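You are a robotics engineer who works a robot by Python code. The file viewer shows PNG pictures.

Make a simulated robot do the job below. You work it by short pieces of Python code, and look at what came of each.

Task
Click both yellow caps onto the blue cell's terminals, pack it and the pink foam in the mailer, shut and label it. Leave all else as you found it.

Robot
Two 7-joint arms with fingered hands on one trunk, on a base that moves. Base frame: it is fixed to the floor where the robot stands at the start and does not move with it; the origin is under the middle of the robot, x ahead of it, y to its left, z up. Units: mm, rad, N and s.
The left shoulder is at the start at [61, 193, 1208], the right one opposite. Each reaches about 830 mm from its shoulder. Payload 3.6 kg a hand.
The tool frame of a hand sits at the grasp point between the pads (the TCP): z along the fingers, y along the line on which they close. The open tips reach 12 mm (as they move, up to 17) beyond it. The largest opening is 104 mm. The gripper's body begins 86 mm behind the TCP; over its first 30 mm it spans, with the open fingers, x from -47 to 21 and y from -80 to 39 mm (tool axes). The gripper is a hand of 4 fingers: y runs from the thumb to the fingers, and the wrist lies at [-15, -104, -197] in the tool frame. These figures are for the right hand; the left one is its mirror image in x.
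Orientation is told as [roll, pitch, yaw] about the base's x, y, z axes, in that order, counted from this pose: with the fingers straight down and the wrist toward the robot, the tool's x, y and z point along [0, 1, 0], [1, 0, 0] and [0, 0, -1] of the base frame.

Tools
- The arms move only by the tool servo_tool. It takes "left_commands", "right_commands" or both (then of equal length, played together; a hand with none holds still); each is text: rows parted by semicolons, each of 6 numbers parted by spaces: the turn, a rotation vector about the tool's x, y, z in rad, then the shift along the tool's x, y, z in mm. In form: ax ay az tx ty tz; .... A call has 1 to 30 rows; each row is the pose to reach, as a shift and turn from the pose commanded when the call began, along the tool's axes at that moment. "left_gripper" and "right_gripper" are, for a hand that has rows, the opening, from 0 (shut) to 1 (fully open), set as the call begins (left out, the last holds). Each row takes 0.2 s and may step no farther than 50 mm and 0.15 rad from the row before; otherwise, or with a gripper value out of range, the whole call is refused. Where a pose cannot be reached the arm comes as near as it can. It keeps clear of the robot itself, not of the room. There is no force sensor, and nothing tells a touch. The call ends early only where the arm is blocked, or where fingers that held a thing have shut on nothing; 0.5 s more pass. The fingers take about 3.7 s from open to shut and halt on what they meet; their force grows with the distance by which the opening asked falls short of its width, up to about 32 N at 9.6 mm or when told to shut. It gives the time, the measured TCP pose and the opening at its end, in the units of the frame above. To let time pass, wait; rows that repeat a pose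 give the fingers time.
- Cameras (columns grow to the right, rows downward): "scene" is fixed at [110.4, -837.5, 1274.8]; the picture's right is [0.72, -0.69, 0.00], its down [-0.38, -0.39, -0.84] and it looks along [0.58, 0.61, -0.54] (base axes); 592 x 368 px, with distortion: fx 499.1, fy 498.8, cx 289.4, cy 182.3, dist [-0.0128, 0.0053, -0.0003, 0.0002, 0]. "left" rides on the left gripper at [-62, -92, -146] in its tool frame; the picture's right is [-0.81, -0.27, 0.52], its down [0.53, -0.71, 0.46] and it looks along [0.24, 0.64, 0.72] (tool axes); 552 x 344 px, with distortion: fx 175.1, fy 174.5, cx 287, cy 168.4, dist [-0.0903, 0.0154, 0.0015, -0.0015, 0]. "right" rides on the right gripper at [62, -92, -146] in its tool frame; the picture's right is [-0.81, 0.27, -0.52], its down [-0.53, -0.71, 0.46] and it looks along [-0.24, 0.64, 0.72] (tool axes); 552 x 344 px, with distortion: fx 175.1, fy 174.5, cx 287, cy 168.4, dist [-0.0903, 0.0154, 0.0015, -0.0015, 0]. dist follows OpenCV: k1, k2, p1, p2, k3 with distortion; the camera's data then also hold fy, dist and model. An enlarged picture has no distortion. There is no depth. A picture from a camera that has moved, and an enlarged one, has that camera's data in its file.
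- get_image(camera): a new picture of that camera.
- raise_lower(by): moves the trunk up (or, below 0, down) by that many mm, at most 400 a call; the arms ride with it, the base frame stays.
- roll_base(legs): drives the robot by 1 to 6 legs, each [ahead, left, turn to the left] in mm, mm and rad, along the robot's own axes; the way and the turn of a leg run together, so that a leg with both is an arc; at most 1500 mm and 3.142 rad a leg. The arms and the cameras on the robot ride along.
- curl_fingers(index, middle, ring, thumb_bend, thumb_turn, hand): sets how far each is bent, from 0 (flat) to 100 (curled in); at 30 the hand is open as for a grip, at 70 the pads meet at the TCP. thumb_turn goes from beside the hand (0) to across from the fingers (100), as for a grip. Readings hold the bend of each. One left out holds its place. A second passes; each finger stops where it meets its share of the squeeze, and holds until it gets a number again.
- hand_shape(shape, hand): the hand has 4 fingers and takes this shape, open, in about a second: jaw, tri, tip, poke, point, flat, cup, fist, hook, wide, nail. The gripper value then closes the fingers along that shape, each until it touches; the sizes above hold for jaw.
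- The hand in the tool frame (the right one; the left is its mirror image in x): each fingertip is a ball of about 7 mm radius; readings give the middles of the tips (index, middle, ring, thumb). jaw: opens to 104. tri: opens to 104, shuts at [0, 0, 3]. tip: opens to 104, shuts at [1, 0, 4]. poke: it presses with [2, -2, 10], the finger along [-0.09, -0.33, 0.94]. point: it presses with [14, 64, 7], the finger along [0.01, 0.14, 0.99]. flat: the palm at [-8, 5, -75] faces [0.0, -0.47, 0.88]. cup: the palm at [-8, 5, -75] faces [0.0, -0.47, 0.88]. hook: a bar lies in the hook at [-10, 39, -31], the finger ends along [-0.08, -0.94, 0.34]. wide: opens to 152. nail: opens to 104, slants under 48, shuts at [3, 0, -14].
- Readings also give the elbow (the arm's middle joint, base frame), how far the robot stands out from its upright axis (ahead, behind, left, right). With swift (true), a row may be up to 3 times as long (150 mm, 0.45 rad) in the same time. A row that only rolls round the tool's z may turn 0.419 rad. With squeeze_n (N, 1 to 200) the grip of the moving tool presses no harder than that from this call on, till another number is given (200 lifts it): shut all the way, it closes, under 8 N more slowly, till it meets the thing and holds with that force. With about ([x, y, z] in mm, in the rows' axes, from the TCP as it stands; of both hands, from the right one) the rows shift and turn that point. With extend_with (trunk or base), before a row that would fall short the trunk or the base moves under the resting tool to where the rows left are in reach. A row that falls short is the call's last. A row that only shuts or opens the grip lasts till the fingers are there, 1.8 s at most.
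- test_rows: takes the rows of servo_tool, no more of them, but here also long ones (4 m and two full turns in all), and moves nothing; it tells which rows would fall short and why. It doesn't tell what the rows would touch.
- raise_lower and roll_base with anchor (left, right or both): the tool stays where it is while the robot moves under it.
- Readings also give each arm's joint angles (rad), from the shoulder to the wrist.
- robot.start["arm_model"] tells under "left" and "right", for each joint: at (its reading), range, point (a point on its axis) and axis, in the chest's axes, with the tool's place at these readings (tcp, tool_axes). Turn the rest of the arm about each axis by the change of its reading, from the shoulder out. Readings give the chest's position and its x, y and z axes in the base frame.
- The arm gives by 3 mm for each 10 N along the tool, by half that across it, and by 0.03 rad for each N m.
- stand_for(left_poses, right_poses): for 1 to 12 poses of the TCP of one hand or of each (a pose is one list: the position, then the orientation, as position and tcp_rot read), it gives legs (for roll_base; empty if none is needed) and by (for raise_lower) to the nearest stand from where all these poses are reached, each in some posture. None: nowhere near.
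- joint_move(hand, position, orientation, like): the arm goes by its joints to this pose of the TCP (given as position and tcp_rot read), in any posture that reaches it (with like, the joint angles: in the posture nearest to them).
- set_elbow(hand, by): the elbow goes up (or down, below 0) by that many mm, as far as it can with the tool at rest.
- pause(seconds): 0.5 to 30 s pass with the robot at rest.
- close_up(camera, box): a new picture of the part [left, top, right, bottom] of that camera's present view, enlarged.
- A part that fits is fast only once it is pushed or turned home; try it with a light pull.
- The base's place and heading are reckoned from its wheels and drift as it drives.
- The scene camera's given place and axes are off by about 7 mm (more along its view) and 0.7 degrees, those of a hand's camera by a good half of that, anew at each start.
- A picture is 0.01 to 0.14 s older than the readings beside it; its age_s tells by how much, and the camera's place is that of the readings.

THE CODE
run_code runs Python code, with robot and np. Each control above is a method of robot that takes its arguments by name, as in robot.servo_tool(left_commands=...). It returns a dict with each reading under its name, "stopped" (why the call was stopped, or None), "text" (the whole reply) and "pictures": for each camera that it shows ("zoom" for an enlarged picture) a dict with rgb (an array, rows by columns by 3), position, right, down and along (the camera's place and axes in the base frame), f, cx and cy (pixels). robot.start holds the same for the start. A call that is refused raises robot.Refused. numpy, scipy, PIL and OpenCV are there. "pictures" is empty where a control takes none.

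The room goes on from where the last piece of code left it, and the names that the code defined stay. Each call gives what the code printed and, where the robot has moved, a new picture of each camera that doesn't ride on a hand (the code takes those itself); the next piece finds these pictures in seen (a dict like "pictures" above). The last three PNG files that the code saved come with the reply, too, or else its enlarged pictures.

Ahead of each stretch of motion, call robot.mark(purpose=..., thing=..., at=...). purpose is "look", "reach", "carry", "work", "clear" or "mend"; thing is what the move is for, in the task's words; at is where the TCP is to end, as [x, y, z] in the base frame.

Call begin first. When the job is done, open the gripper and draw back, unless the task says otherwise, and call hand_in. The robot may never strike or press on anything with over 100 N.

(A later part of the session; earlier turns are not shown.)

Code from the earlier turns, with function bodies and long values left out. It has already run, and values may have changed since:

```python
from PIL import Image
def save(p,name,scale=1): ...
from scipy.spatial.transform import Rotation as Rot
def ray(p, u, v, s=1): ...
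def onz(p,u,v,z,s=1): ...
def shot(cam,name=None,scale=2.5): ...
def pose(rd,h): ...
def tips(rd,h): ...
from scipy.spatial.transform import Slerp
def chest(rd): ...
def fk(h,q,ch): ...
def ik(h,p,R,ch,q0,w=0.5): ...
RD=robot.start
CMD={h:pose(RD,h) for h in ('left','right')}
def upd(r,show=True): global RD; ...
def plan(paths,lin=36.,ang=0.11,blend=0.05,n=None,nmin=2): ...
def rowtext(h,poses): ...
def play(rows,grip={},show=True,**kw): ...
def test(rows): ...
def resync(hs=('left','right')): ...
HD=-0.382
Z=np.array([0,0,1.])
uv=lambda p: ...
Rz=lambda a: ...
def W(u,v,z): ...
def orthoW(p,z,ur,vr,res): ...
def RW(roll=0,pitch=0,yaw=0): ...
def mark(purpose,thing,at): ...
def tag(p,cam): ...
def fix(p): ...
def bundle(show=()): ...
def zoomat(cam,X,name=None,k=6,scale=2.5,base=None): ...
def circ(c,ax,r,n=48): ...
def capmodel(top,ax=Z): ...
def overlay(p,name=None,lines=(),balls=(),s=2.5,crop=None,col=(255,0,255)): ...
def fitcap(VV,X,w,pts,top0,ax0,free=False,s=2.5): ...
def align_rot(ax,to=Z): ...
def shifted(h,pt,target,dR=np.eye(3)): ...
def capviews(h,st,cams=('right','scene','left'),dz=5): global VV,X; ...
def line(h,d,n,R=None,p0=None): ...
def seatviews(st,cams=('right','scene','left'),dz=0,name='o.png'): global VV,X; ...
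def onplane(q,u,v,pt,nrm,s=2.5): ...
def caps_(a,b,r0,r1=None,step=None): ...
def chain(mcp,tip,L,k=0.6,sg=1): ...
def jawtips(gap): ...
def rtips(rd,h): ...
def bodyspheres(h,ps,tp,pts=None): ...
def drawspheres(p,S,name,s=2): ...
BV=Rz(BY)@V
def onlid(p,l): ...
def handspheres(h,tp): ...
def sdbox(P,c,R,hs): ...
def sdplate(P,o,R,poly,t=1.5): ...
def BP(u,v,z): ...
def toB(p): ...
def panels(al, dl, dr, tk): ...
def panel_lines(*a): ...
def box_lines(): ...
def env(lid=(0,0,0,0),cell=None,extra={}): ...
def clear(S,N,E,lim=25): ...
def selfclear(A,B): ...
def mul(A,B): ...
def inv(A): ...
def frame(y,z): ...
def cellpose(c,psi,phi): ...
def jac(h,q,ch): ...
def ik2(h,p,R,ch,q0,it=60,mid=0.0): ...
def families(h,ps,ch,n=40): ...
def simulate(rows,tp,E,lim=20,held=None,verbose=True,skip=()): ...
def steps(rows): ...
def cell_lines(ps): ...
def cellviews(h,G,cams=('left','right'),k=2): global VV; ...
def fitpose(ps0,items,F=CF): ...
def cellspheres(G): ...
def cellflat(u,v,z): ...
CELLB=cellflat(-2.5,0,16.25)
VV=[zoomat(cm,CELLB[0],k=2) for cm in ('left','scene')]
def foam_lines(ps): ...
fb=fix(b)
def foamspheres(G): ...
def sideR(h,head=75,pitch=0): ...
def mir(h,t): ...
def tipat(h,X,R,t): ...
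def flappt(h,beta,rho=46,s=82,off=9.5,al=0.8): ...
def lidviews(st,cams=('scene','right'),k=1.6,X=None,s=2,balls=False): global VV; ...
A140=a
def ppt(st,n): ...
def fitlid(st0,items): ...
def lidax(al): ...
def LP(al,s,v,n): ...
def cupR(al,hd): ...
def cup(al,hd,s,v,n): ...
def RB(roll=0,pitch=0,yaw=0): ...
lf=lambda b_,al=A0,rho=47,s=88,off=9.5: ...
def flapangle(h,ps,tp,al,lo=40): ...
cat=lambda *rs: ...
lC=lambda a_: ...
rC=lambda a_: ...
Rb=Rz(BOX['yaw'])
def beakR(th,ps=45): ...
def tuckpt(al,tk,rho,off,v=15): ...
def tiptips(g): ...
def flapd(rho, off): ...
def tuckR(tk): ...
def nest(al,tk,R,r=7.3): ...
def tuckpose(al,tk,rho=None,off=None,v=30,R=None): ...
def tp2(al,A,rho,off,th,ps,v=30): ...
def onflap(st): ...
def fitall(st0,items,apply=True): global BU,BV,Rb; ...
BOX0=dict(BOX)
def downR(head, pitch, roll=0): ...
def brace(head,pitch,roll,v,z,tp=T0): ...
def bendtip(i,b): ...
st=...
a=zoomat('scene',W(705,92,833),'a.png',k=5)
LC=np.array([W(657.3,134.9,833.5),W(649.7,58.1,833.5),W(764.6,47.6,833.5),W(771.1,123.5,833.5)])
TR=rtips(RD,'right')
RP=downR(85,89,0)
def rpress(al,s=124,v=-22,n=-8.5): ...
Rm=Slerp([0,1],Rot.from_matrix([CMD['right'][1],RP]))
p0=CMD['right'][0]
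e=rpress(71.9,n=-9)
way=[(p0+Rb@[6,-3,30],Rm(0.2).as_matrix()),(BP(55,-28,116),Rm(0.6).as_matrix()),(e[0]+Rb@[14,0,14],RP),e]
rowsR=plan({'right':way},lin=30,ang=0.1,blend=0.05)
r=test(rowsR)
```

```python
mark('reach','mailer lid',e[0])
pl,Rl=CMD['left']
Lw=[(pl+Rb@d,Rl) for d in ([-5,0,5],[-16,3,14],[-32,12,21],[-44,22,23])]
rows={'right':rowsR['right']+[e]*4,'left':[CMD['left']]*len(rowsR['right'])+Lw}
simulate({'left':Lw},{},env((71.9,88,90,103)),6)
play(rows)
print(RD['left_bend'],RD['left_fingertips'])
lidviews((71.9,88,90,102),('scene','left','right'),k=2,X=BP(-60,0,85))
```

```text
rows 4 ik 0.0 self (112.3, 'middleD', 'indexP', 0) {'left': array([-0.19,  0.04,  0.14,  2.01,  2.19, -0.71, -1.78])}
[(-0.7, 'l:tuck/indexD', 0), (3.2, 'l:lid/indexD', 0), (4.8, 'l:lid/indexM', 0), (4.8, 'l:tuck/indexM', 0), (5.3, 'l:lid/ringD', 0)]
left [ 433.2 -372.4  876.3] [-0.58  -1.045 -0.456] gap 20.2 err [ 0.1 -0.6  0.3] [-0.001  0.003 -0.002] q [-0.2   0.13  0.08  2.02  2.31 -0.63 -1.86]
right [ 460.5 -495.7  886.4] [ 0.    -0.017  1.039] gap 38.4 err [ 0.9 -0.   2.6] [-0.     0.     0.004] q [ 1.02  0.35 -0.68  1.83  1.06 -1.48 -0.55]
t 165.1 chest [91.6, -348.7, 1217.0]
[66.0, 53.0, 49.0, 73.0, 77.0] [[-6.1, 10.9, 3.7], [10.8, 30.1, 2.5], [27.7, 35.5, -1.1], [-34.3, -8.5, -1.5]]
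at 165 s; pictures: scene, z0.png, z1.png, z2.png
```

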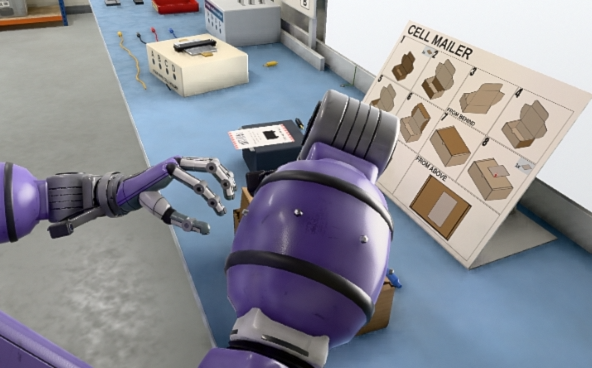

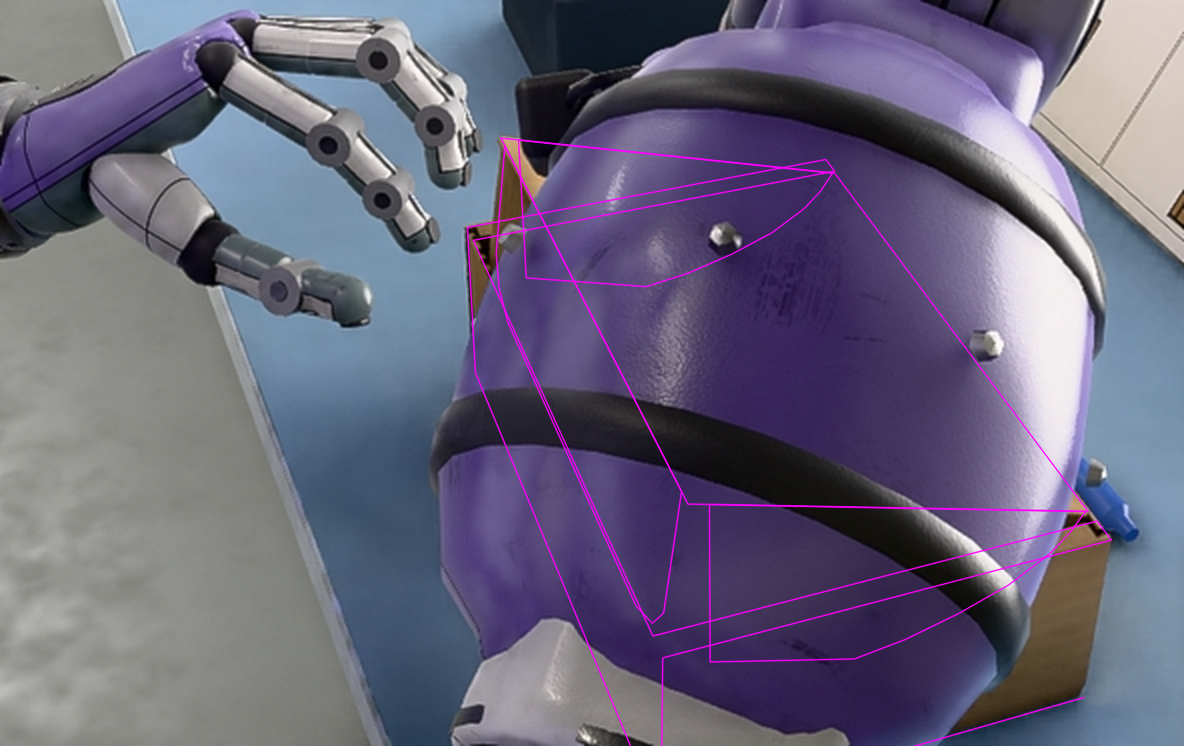

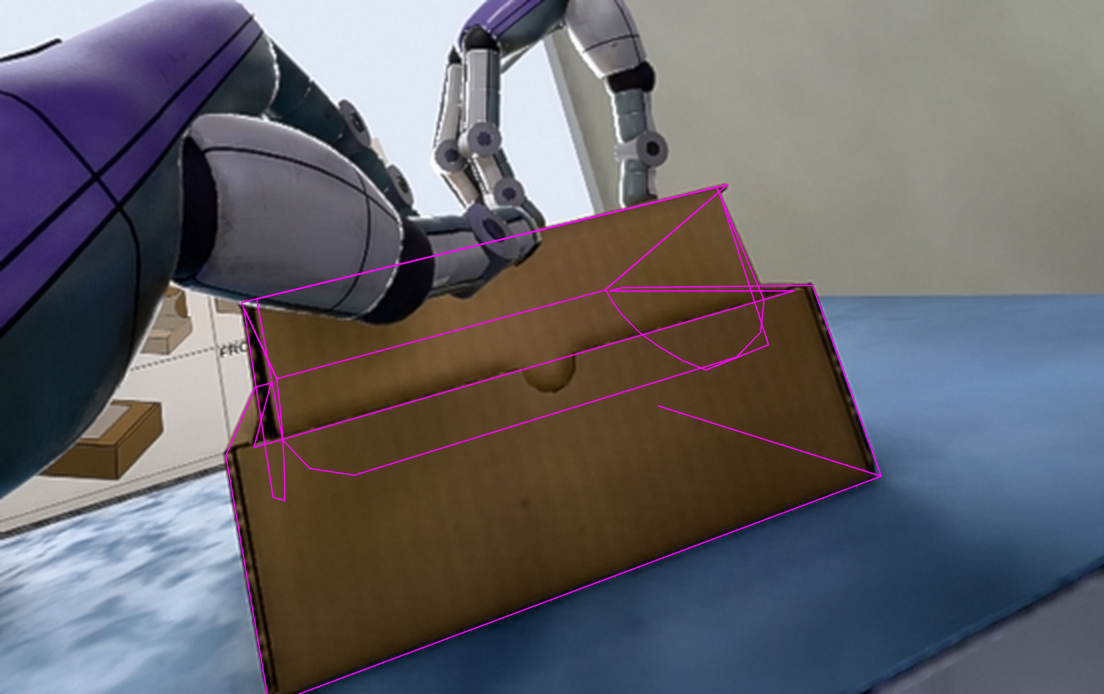

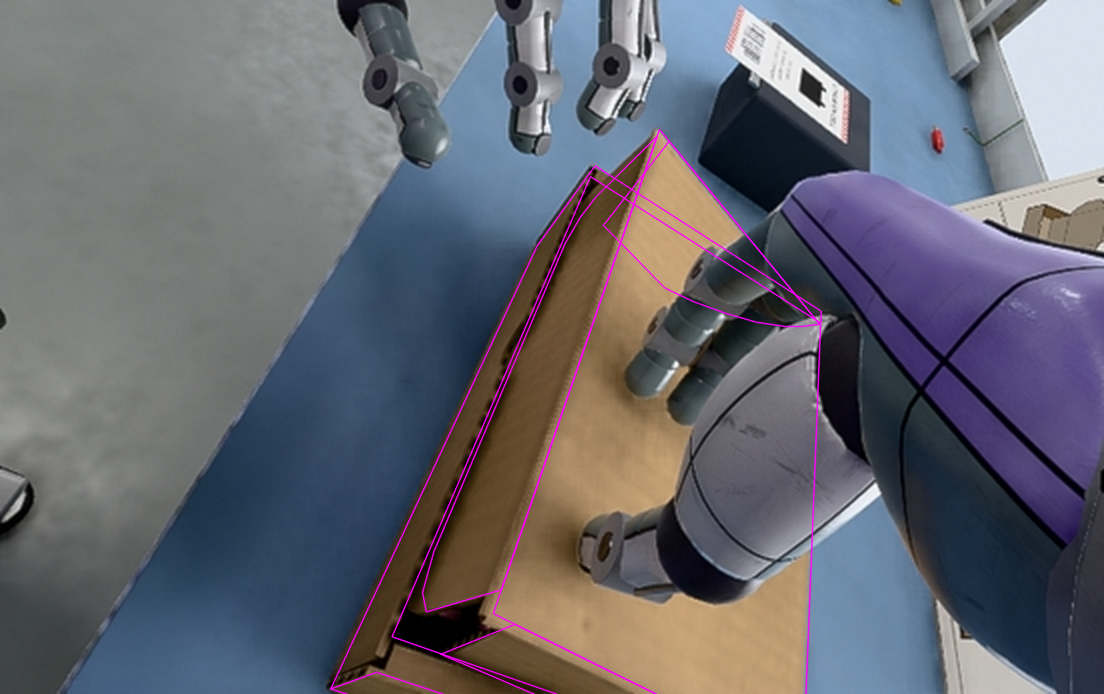

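```python
LY=-0.095; LU=Rz(HD+LY)[:,0]; LV=Rz(HD+LY)[:,1]; LF=(LC[0]+LC[1])/2
def labR(pitch,yaw): # yaw in the base frame
    p=np.radians(pitch); h=Rz(yaw)[:,0]; return frame(np.sin(p)*h+np.cos(p)*Z,np.cos(p)*h-np.sin(p)*Z)
MID=np.array([0,-0.4,3.2])
EX=dict(label=(LC.mean(0),Rz(HD+LY),(57,38,0.2)),bar=(LF+26*LU-2*Z,Rz(HD+LY),(5,50,1.7)))
ch=chest(RD)
for pit in (16,20,24,28):
    G=tipat('left',LF+12.5*LU,labR(pit,HD+LY),MID); q,er=ik2('left',*G,ch,RD['left_joint angles'],it=100)
    S,N=bodyspheres('left',G,jawtips(30),jac('left',q,ch)[3]); print(pit,round(er,1),q.round(2),clear(S,N,env((90,90,90,90),extra=EX),30)[:8])
```

```text
16 0.0 [ 0.33  0.17  0.6   1.24  2.5  -0.98 -2.28] [(7.8, 'table/cuff'), (8.6, 'table/wrist'), (11.3, 'table/camera'), (13.7, 'label/thumbD'), (13.8, 'disp/thumbD'), (14.1, 'label/middleD'), (14.2, 'label/indexD'), (14.6, 'bar/middleD')]
20 0.0 [ 0.29  0.18  0.57  1.33  2.46 -0.87 -2.21] [(12.9, 'label/thumbD'), (13.6, 'label/middleD'), (13.7, 'label/indexD'), (14.1, 'bar/middleD'), (14.2, 'bar/indexD'), (15.2, 'bar/thumbD'), (15.3, 'disp/thumbD'), (15.4, 'label/ringD')]
24 0.0 [ 0.25  0.2   0.54  1.41  2.42 -0.77 -2.14] [(12.1, 'label/thumbD'), (12.9, 'label/middleD'), (13.1, 'label/indexD'), (13.4, 'bar/middleD'), (13.6, 'bar/indexD'), (15.0, 'label/ringD'), (15.6, 'bar/ringD'), (15.6, 'disp/middleD')]
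28 0.0 [ 0.21  0.24  0.5   1.48  2.38 -0.67 -2.06] [(11.3, 'label/thumbD'), (12.2, 'label/middleD'), (12.4, 'label/indexD'), (12.7, 'bar/middleD'), (12.9, 'bar/indexD'), (14.5, 'disp/middleD'), (14.5, 'label/ringD'), (14.8, 'disp/indexD')]
at 165 s; pictures: none, as the robot has not moved
```

```python
GL=tipat('left',LF+12.5*LU,labR(20,HD+LY),MID); PL=(GL[0]-32*LU,GL[1])
Rm=Slerp([0,1],Rot.from_matrix([CMD['left'][1],GL[1]]))
wayL=[(BP(-122,160,108),Rm(0.4).as_matrix()),(GL[0]-75*LU-25*LV+6*Z,Rm(0.95).as_matrix()),PL]
wayR=[rpress(a) for a in (76,81,86,91.3)]
rows=plan({'left':wayL,'right':wayR},lin=32,ang=0.1,blend=0.05); steps(rows)
simulate({'left':rows['left']},{'left':jawtips(30)},env((72,88,90,103),extra=EX),20)
mark('work','mailer lid',wayR[-1][0])
play(rows,grip={'left':30/152})
print(RD['left_shape'],RD['left_bend'],RD['left_fingertips']); print([toB(t) for t in tips(RD,'right')],RD['right_fingertips'])
p=zoomat('right',BP(-50,-10,70),k=2); overlay(p,'a.png',[],s=2.5); overlay(p,'b.png',box_lines()+panel_lines(90,90,90,90)[:1],s=2)
shot('left','c.png')
```

```text
left max step 30.9 0.066
right max step 4.1 0.0
rows 13 ik 0.0 self (75.9, 'indexD', 'indexM', 0) {'left': array([ 0.28,  0.07,  0.75,  1.39,  2.27, -0.99, -2.09])}
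[(16.5, 'l:label/middleD', 12), (16.9, 'l:label/indexD', 12), (19.9, 'l:label/ringD', 12)]
clock: 167.8
left_position: [566.9, -158.8, 842.2]
left_tcp_rot: [-0.084, -1.21, -0.456]
left_finger_gap: 26.4
left_shape: wide
left_bend: [58.0, 58.0, 58.0, 61.0, 100.0]
left_fingertips: [[-6.3, 21.8, 4.3], [11.7, 21.7, 3.7], [27.1, 23.2, 0.0], [0.1, -23.3, 4.1]]
left_joint angles: [0.04, 0.115, 0.583, 1.569, 2.51, -0.895, -2.157]
left_elbow: [120.8, -95.4, 912.5]
right_position: [457.4, -491.8, 874.2]
right_tcp_rot: [-0.014, -0.006, 1.035]
right_finger_gap: 37.3
right_shape: jaw
right_bend: [54.0, 55.0, 54.0, 57.0, 100.0]
right_fingertips: [[5.8, 28.7, 3.1], [-12.1, 25.6, 4.1], [-26.9, 28.1, -0.1], [0.5, -25.7, 2.8]]
right_joint angles: [0.995, 0.349, -0.698, 1.84, 1.021, -1.454, -0.548]
right_elbow: [162.0, -686.2, 967.1]
left joints allow a turn about the tool's z of: [5.236, -0.524]
right joints allow a turn about the tool's z of: [2.269, -2.793]
trunk travel left (down, up): [-440.0, 96.0]
robot x, y, heading: [53.1, -332.2, -0.409]
stands out: [490.0, 260.0, 460.0, 353.0]
chest position: [91.3, -348.5, 1215.6]
chest axes: [[0.836, -0.3607, -0.4135], [0.3962, 0.9182, 0.0002], [0.3796, -0.164, 0.9105]]
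stopped in row 11 (right hand): the arm was blocked; the commanded pose is now the measured one
STOPPED stopped in row 11 (right hand): the arm was blocked; the commanded pose is now the measured one
left [ 566.9 -158.8  842.2] [-0.084 -1.21  -0.456] gap 26.4 err [-55.6 -15.    7.2] [-0.021  0.024 -0.058] q [ 0.04  0.12  0.58  1.57  2.51 -0.9  -2.16]
right [ 457.4 -491.8  874.2] [-0.014 -0.006  1.035] gap 37.3 err [ 6.  -0.1 31.8] [-0.017 -0.006  0.   ] q [ 1.    0.35 -0.7   1.84  1.02 -1.45 -0.55]
t 167.8 chest [91.3, -348.5, 1215.6]
wide [58.0, 58.0, 58.0, 61.0, 100.0] [[-6.3, 21.8, 4.3], [11.7, 21.7, 3.7], [27.1, 23.2, 0.0], [0.1, -23.3, 4.1]]
[array([-44.7, -17.7, 111.2]), array([-27.2, -22.4, 110.4]), array([-12.3, -21.2, 114.8]), array([-44.2, -72.4, 111.2])] [[5.8, 28.7, 3.1], [-12.1, 25.6, 4.1], [-26.9, 28.1, -0.1], [0.5, -25.7, 2.8]]
at 168 s; pictures: scene, a.png, b.png, c.png
```

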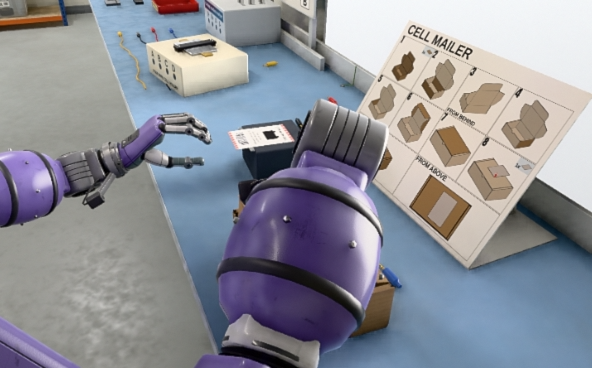

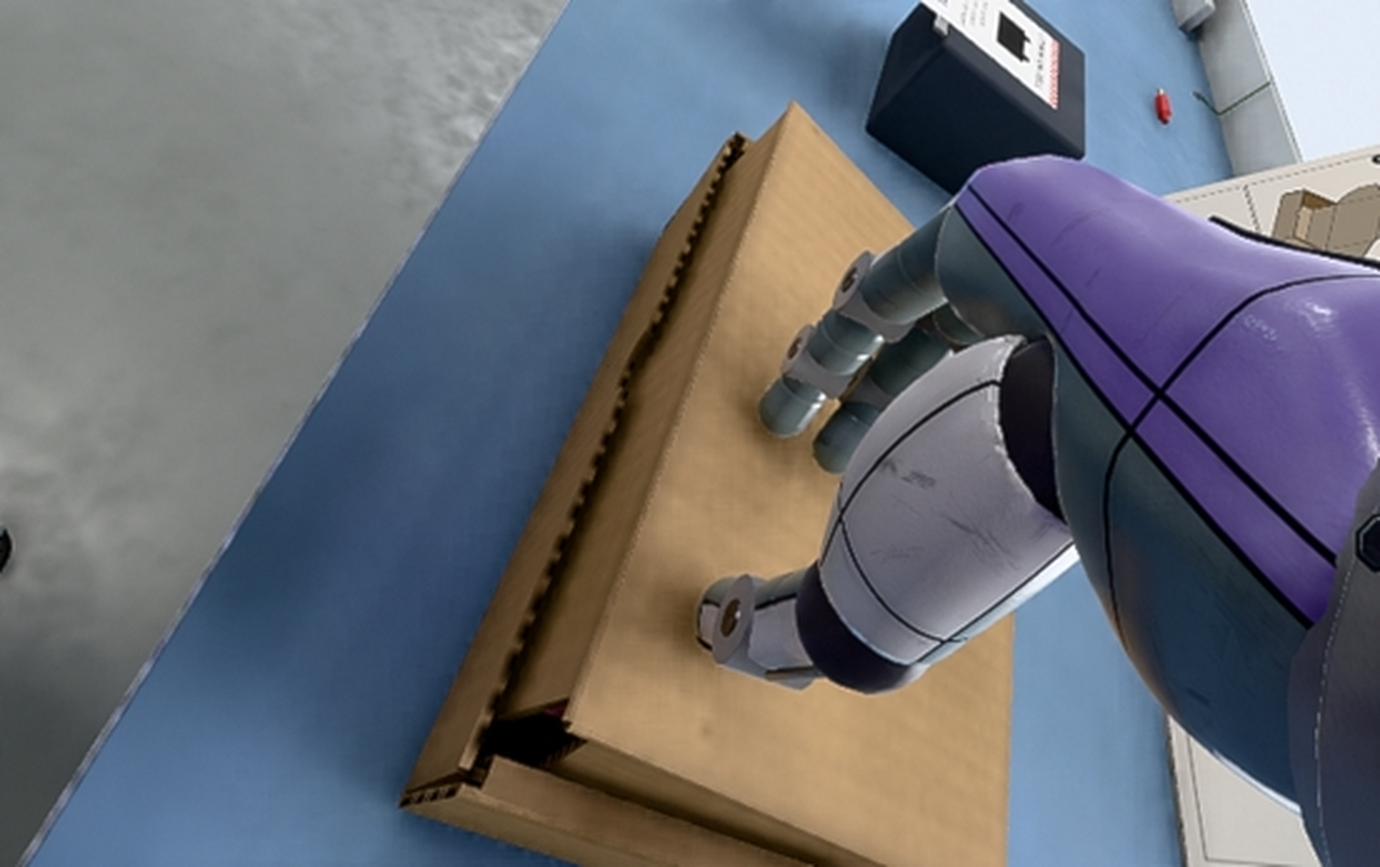

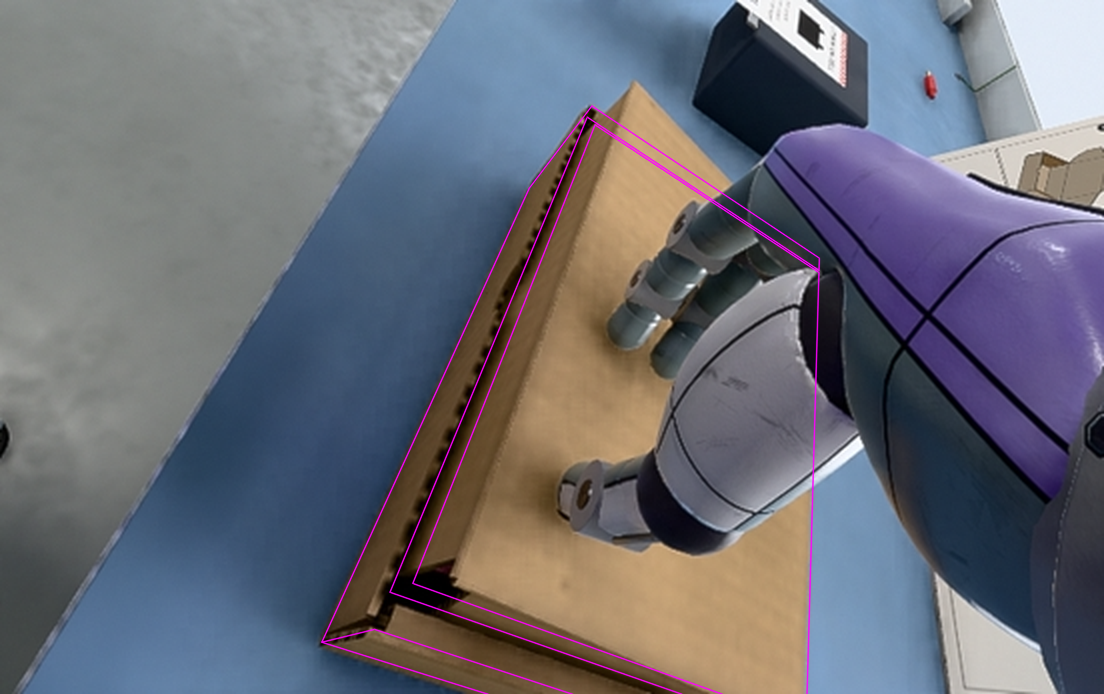

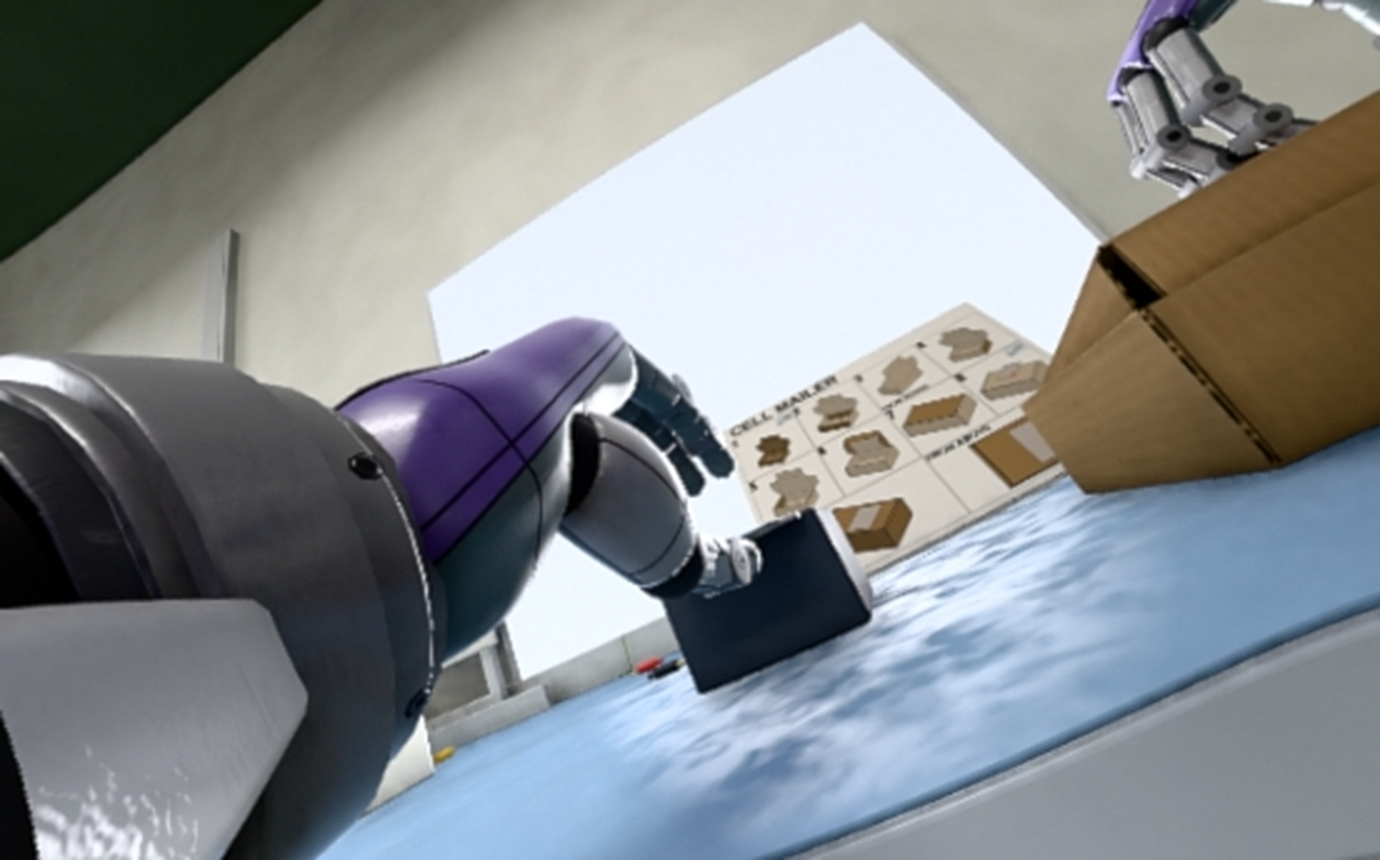

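```python
for h in ('left','right'): CMD[h]=pose(RD,h)
RV=p
def gam(n,g=0.55): Image.fromarray((255*(np.array(Image.open(n))/255.)**g).astype(np.uint8)).save(n)
a=zoomat('right',BP(-66,-95,72),'a.png',k=6); gam('a.png')
b=zoomat('left',BP(-68,100,90),'b.png',k=6); gam('b.png')
c=zoomat('right',BP(-70,20,80),'c.png',k=5); gam('c.png',0.7)
```

```text
at 168 s; pictures: a.png, b.png, c.png
```

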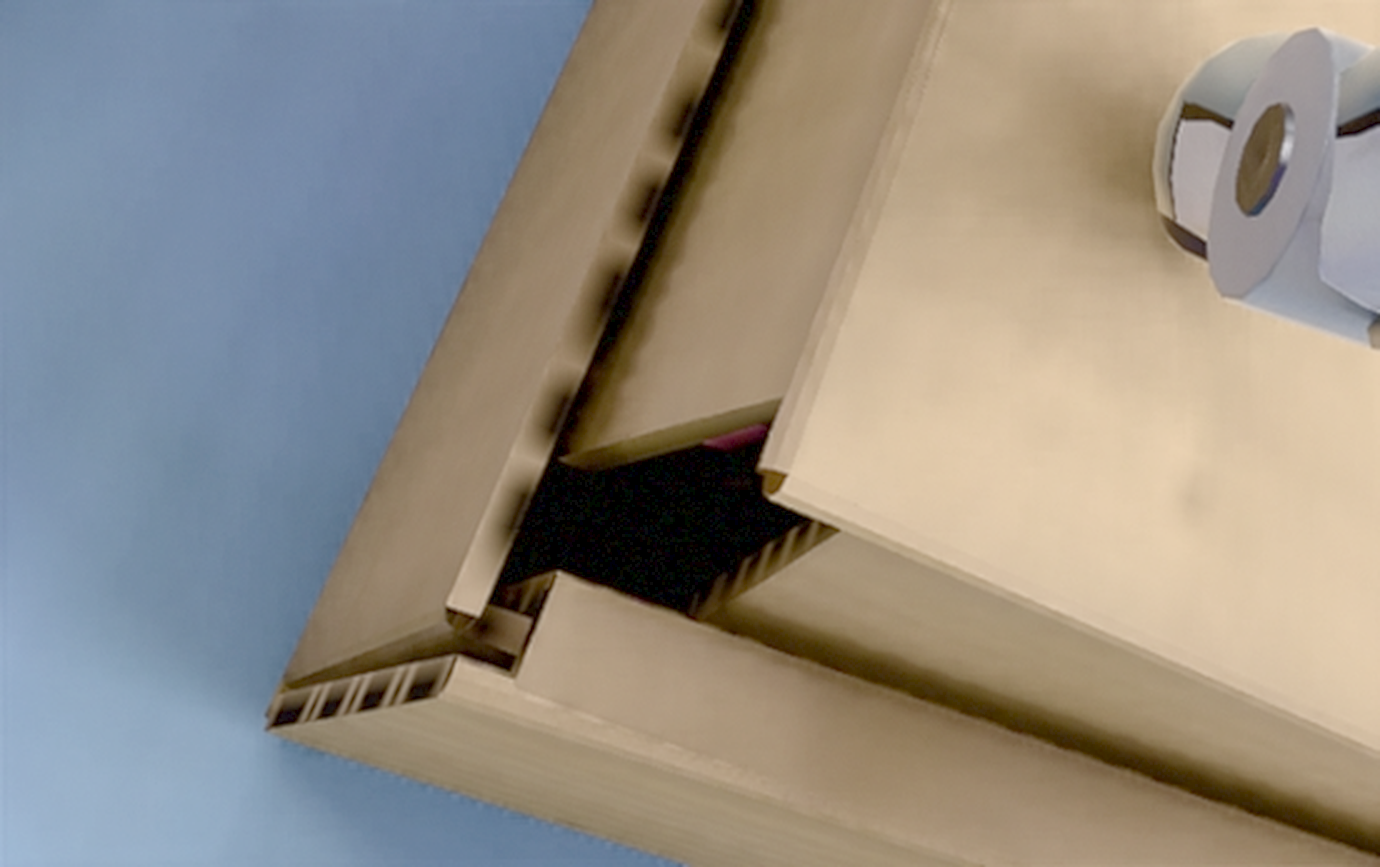

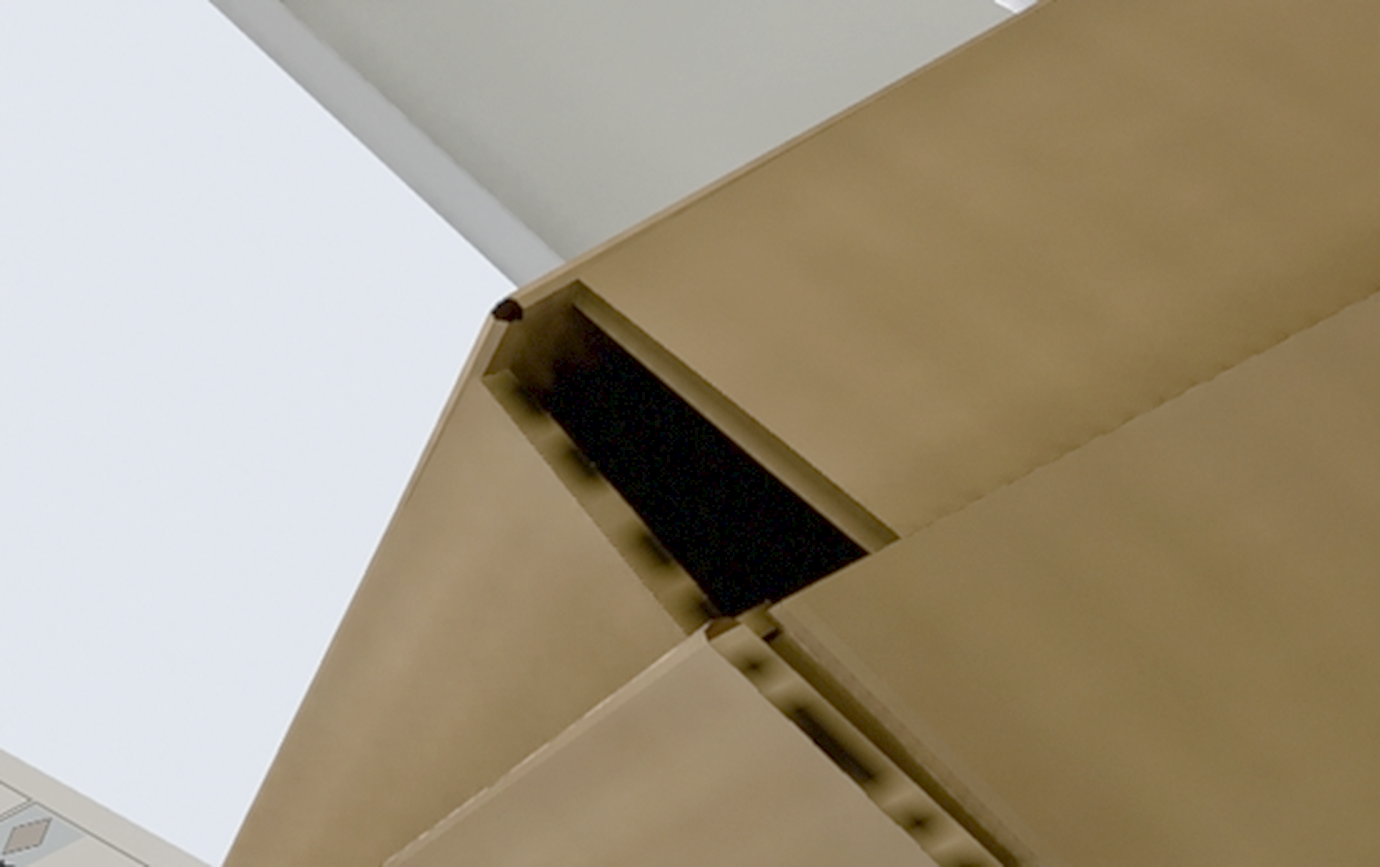

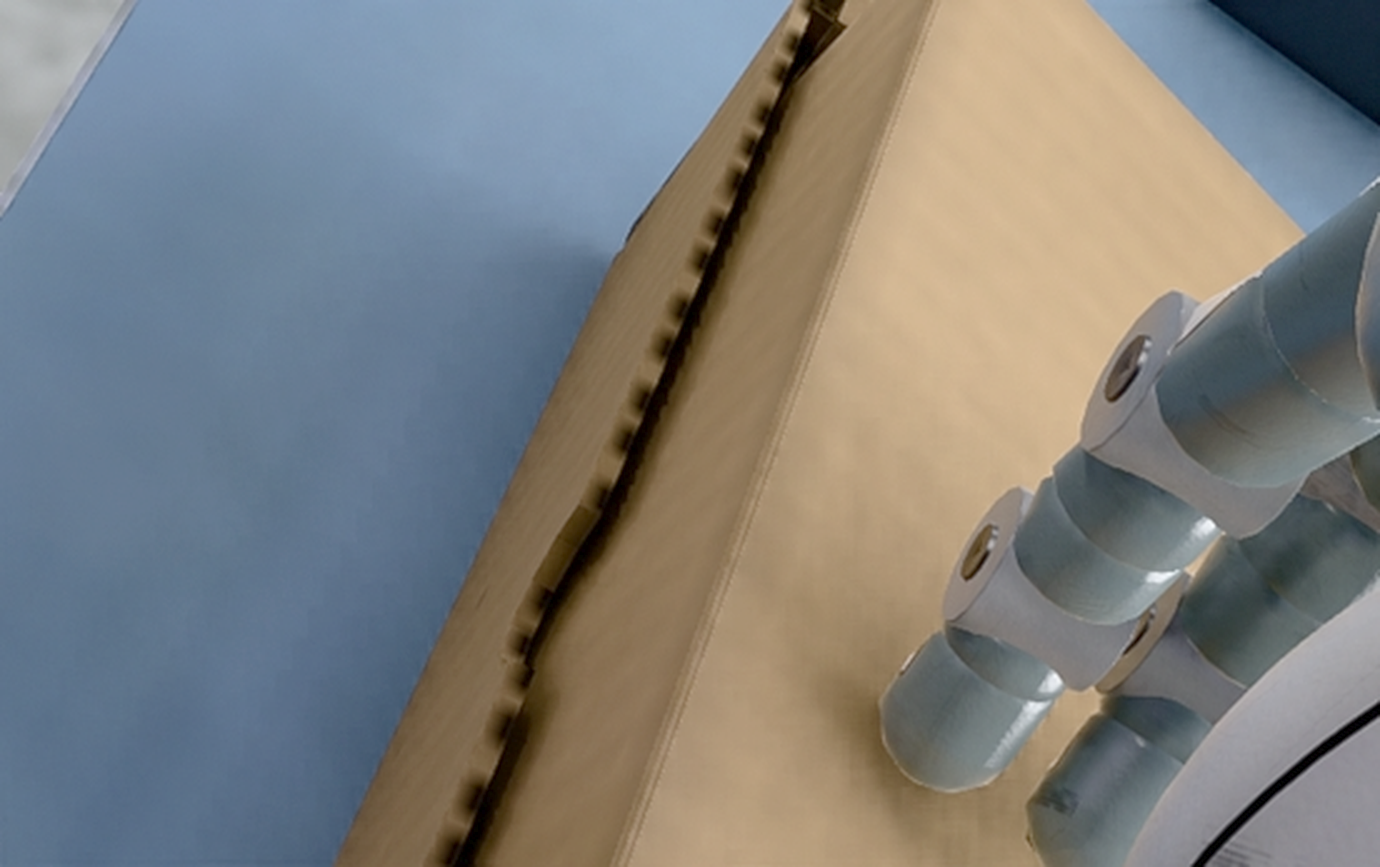

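```python
st=fitall(np.array([76,88,90,100.]),[(a,2.5,{'lidTR':(772,482),(-75,-115,0):(268,728),(-75,-115,72):(447,672)}),(b,2.5,{'lidTL':(506,310),(-75,115,72):(712,632)})])
onflap(st)
for n,q_ in (('R side edge low',ray(fix(a),572,462,2.5)),):
    o,d=q_; t=(-97-toB(o)[1])/(d@BV); print(n,toB(o+t*d))
o,d=ray(fix(b),882,546,2.5); t=(97-toB(o)[1])/(d@BV); print('L side edge',toB(o+t*d))
print('pink',toB(onz(fix(a),710,446,804.5,2.5)),toB(onz(fix(a),765,432,804.5,2.5)))
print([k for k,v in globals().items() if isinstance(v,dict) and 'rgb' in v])
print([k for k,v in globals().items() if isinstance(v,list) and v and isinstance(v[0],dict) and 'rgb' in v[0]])
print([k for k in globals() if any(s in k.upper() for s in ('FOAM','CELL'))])
```

```text
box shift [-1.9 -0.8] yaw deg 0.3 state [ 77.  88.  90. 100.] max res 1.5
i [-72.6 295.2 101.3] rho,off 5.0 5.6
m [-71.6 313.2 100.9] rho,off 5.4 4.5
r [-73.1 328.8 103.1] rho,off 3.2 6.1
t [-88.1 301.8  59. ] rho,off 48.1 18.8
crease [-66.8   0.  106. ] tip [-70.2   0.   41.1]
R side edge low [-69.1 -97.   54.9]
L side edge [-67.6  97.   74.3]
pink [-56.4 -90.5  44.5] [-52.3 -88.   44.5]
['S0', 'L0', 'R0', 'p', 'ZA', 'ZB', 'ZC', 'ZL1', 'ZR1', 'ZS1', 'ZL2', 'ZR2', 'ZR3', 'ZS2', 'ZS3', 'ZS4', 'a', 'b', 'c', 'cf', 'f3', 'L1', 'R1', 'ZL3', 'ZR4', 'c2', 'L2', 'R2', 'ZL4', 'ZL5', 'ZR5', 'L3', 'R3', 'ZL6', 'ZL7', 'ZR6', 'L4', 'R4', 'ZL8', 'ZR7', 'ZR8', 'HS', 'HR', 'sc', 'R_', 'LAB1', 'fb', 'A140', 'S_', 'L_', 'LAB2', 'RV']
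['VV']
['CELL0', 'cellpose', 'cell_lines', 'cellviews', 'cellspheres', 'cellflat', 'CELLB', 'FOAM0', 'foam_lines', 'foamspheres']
at 168 s; pictures: none, as the robot has not moved
```

```python
R0b=Rz(BOX0['yaw'])
print('cell',((CELLB[0]-BOX0['c'])@R0b).round(1),(R0b.T@CELLB[1]).round(3))
for n in ('fb','A140','sc'):
    q=globals()[n]; print(n,q.get('cam'),((q['position']-BOX0['c'])@R0b).round(0))
save(fb,'a.png',2.5); save(A140,'b.png',2.5)
```

```text
cell [-2.5 -0.  16.2] [[0. 0. 1.]
 [1. 0. 0.]
 [0. 1. 0.]]
fb scene [-218. -488.  518.]
A140 right [-117. -188.  230.]
sc scene [-210. -495.  515.]
at 168 s; pictures: a.png, b.png
```

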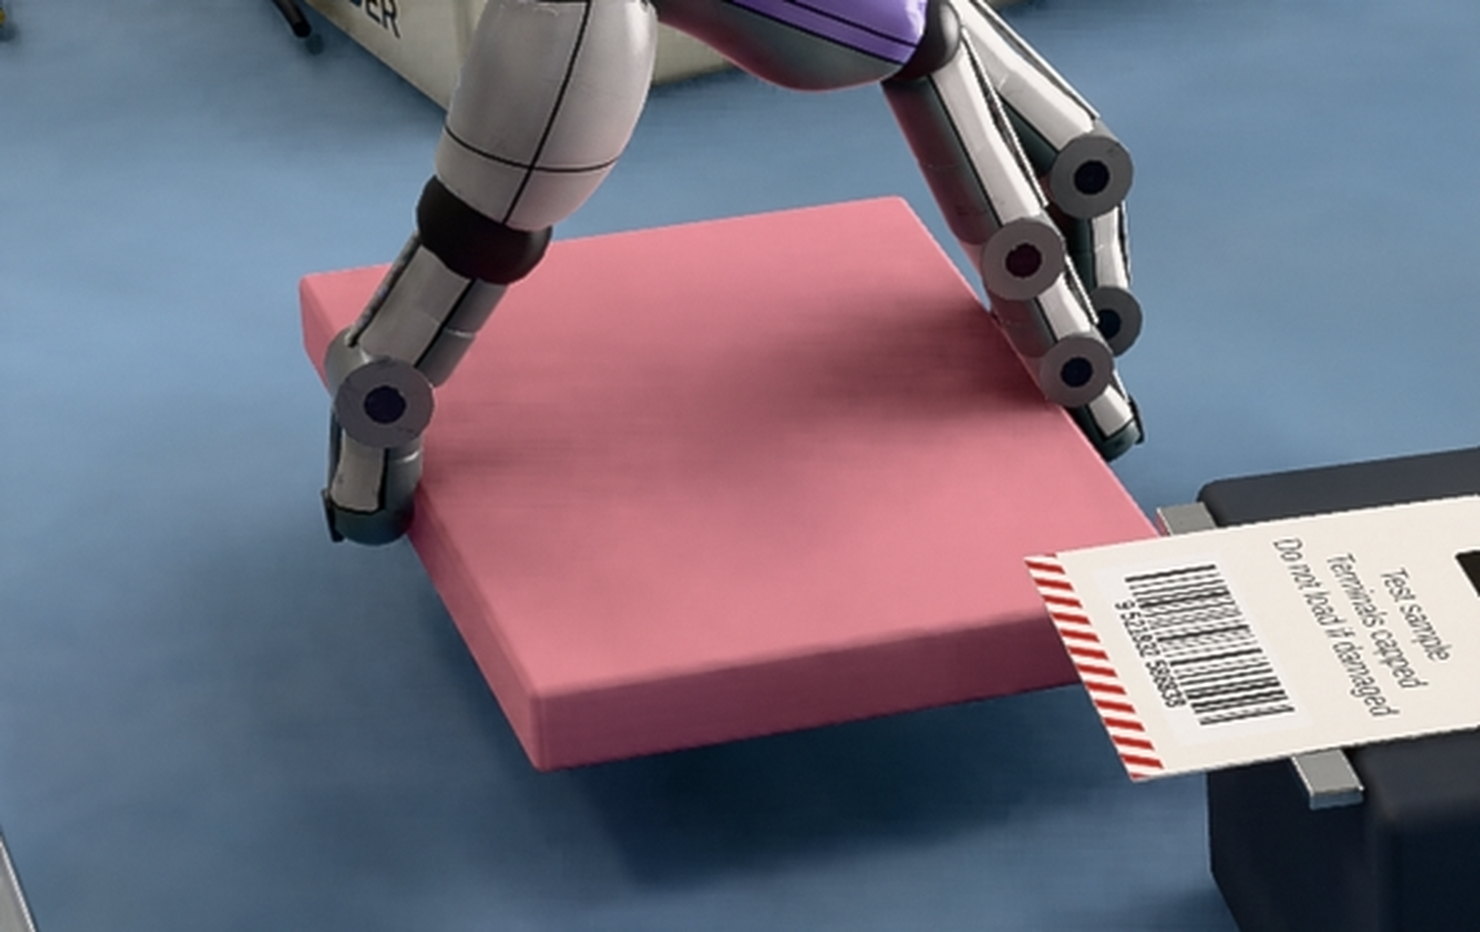

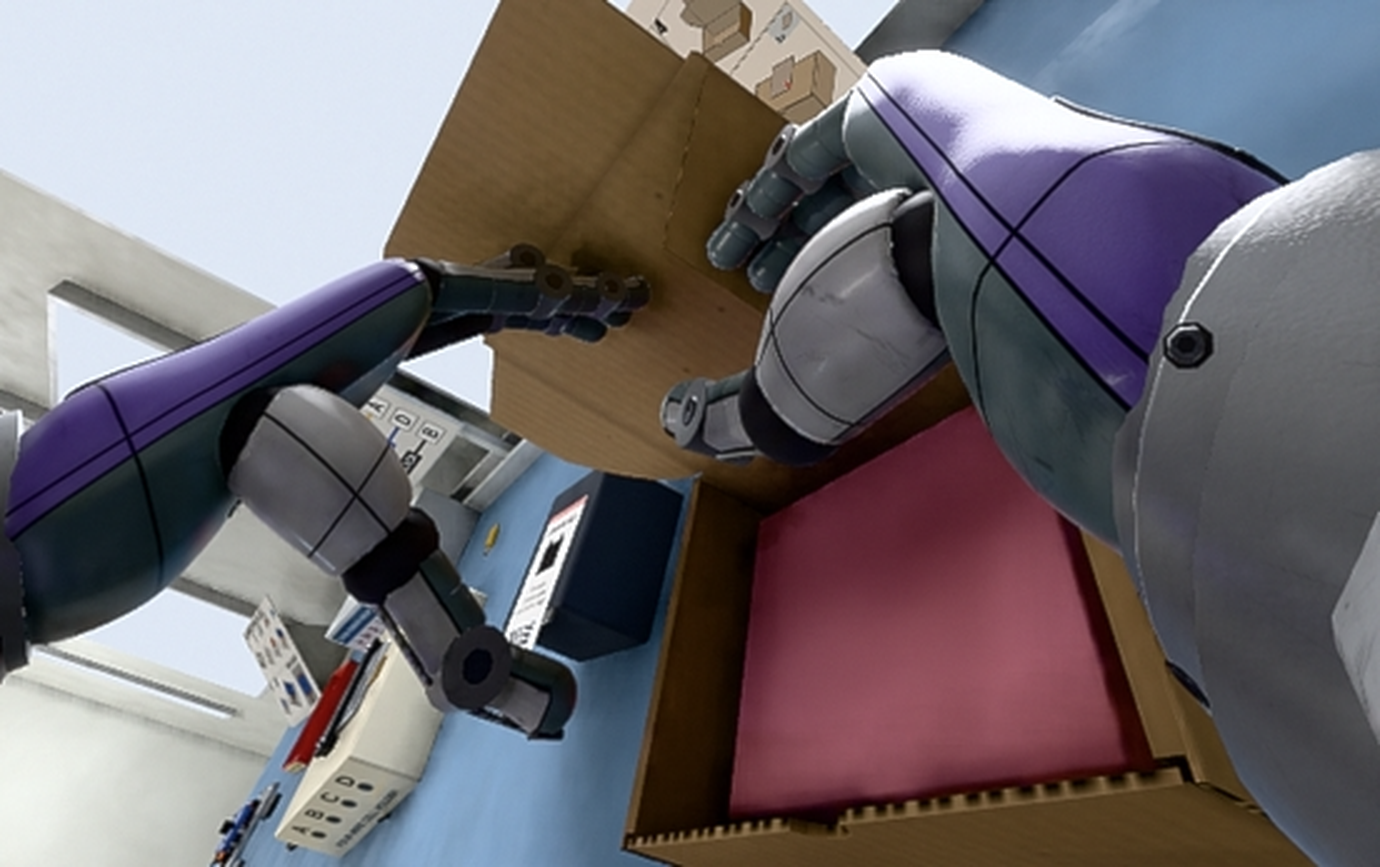

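```python
tb0=lambda X:((X-BOX0['c'])@R0b).round(1)
for n,(x,y) in dict(FL=(731,808),BL=(762,521),back=(968,408),right1=(1063,520),right2=(1127,764),front=(800,812)).items(): print(n,tb0(onz(fix(A140),x,y,804,2.5)))
ims=[zoomat('right',BP(-66,-95,72),k=6) for _ in range(6)]
m=np.mean([i['rgb'].astype(float) for i in ims],0); a=ims[0]
print(toB(fix(a)['position']))
g=(255*(m/255)**0.4).astype(np.uint8)
aa=dict(a); aa['rgb']=g
L=[np.array([BP(-72,v,44),BP(-30,v,44)]) for v in (-80,-90,-100)]+[np.array([BP(u,-80,44),BP(u,-100,44)]) for u in (-70,-60,-50)]
im=overlay(aa,None,L,s=8); Image.fromarray(im[1150:2150,1500:2900]).save('a.png')
im=overlay(aa,None,[],s=8); Image.fromarray(im[1150:2150,1500:2900]).save('b.png')
im=overlay(A140,None,[],s=7); Image.fromarray(im[1900:2408,1700:3400]).save('c.png')
```

```text
FL [-61.3  87.3  44. ]
BL [51.4 84.8 44. ]
back [ 49.5 -58.6  44. ]
right1 [ -6.2 -84.9  44. ]
right2 [-64.9 -82.3  44. ]
front [-65.2  43.9  44. ]
[-114.1 -135.6  266.7]
at 168 s; pictures: a.png, b.png, c.png
```

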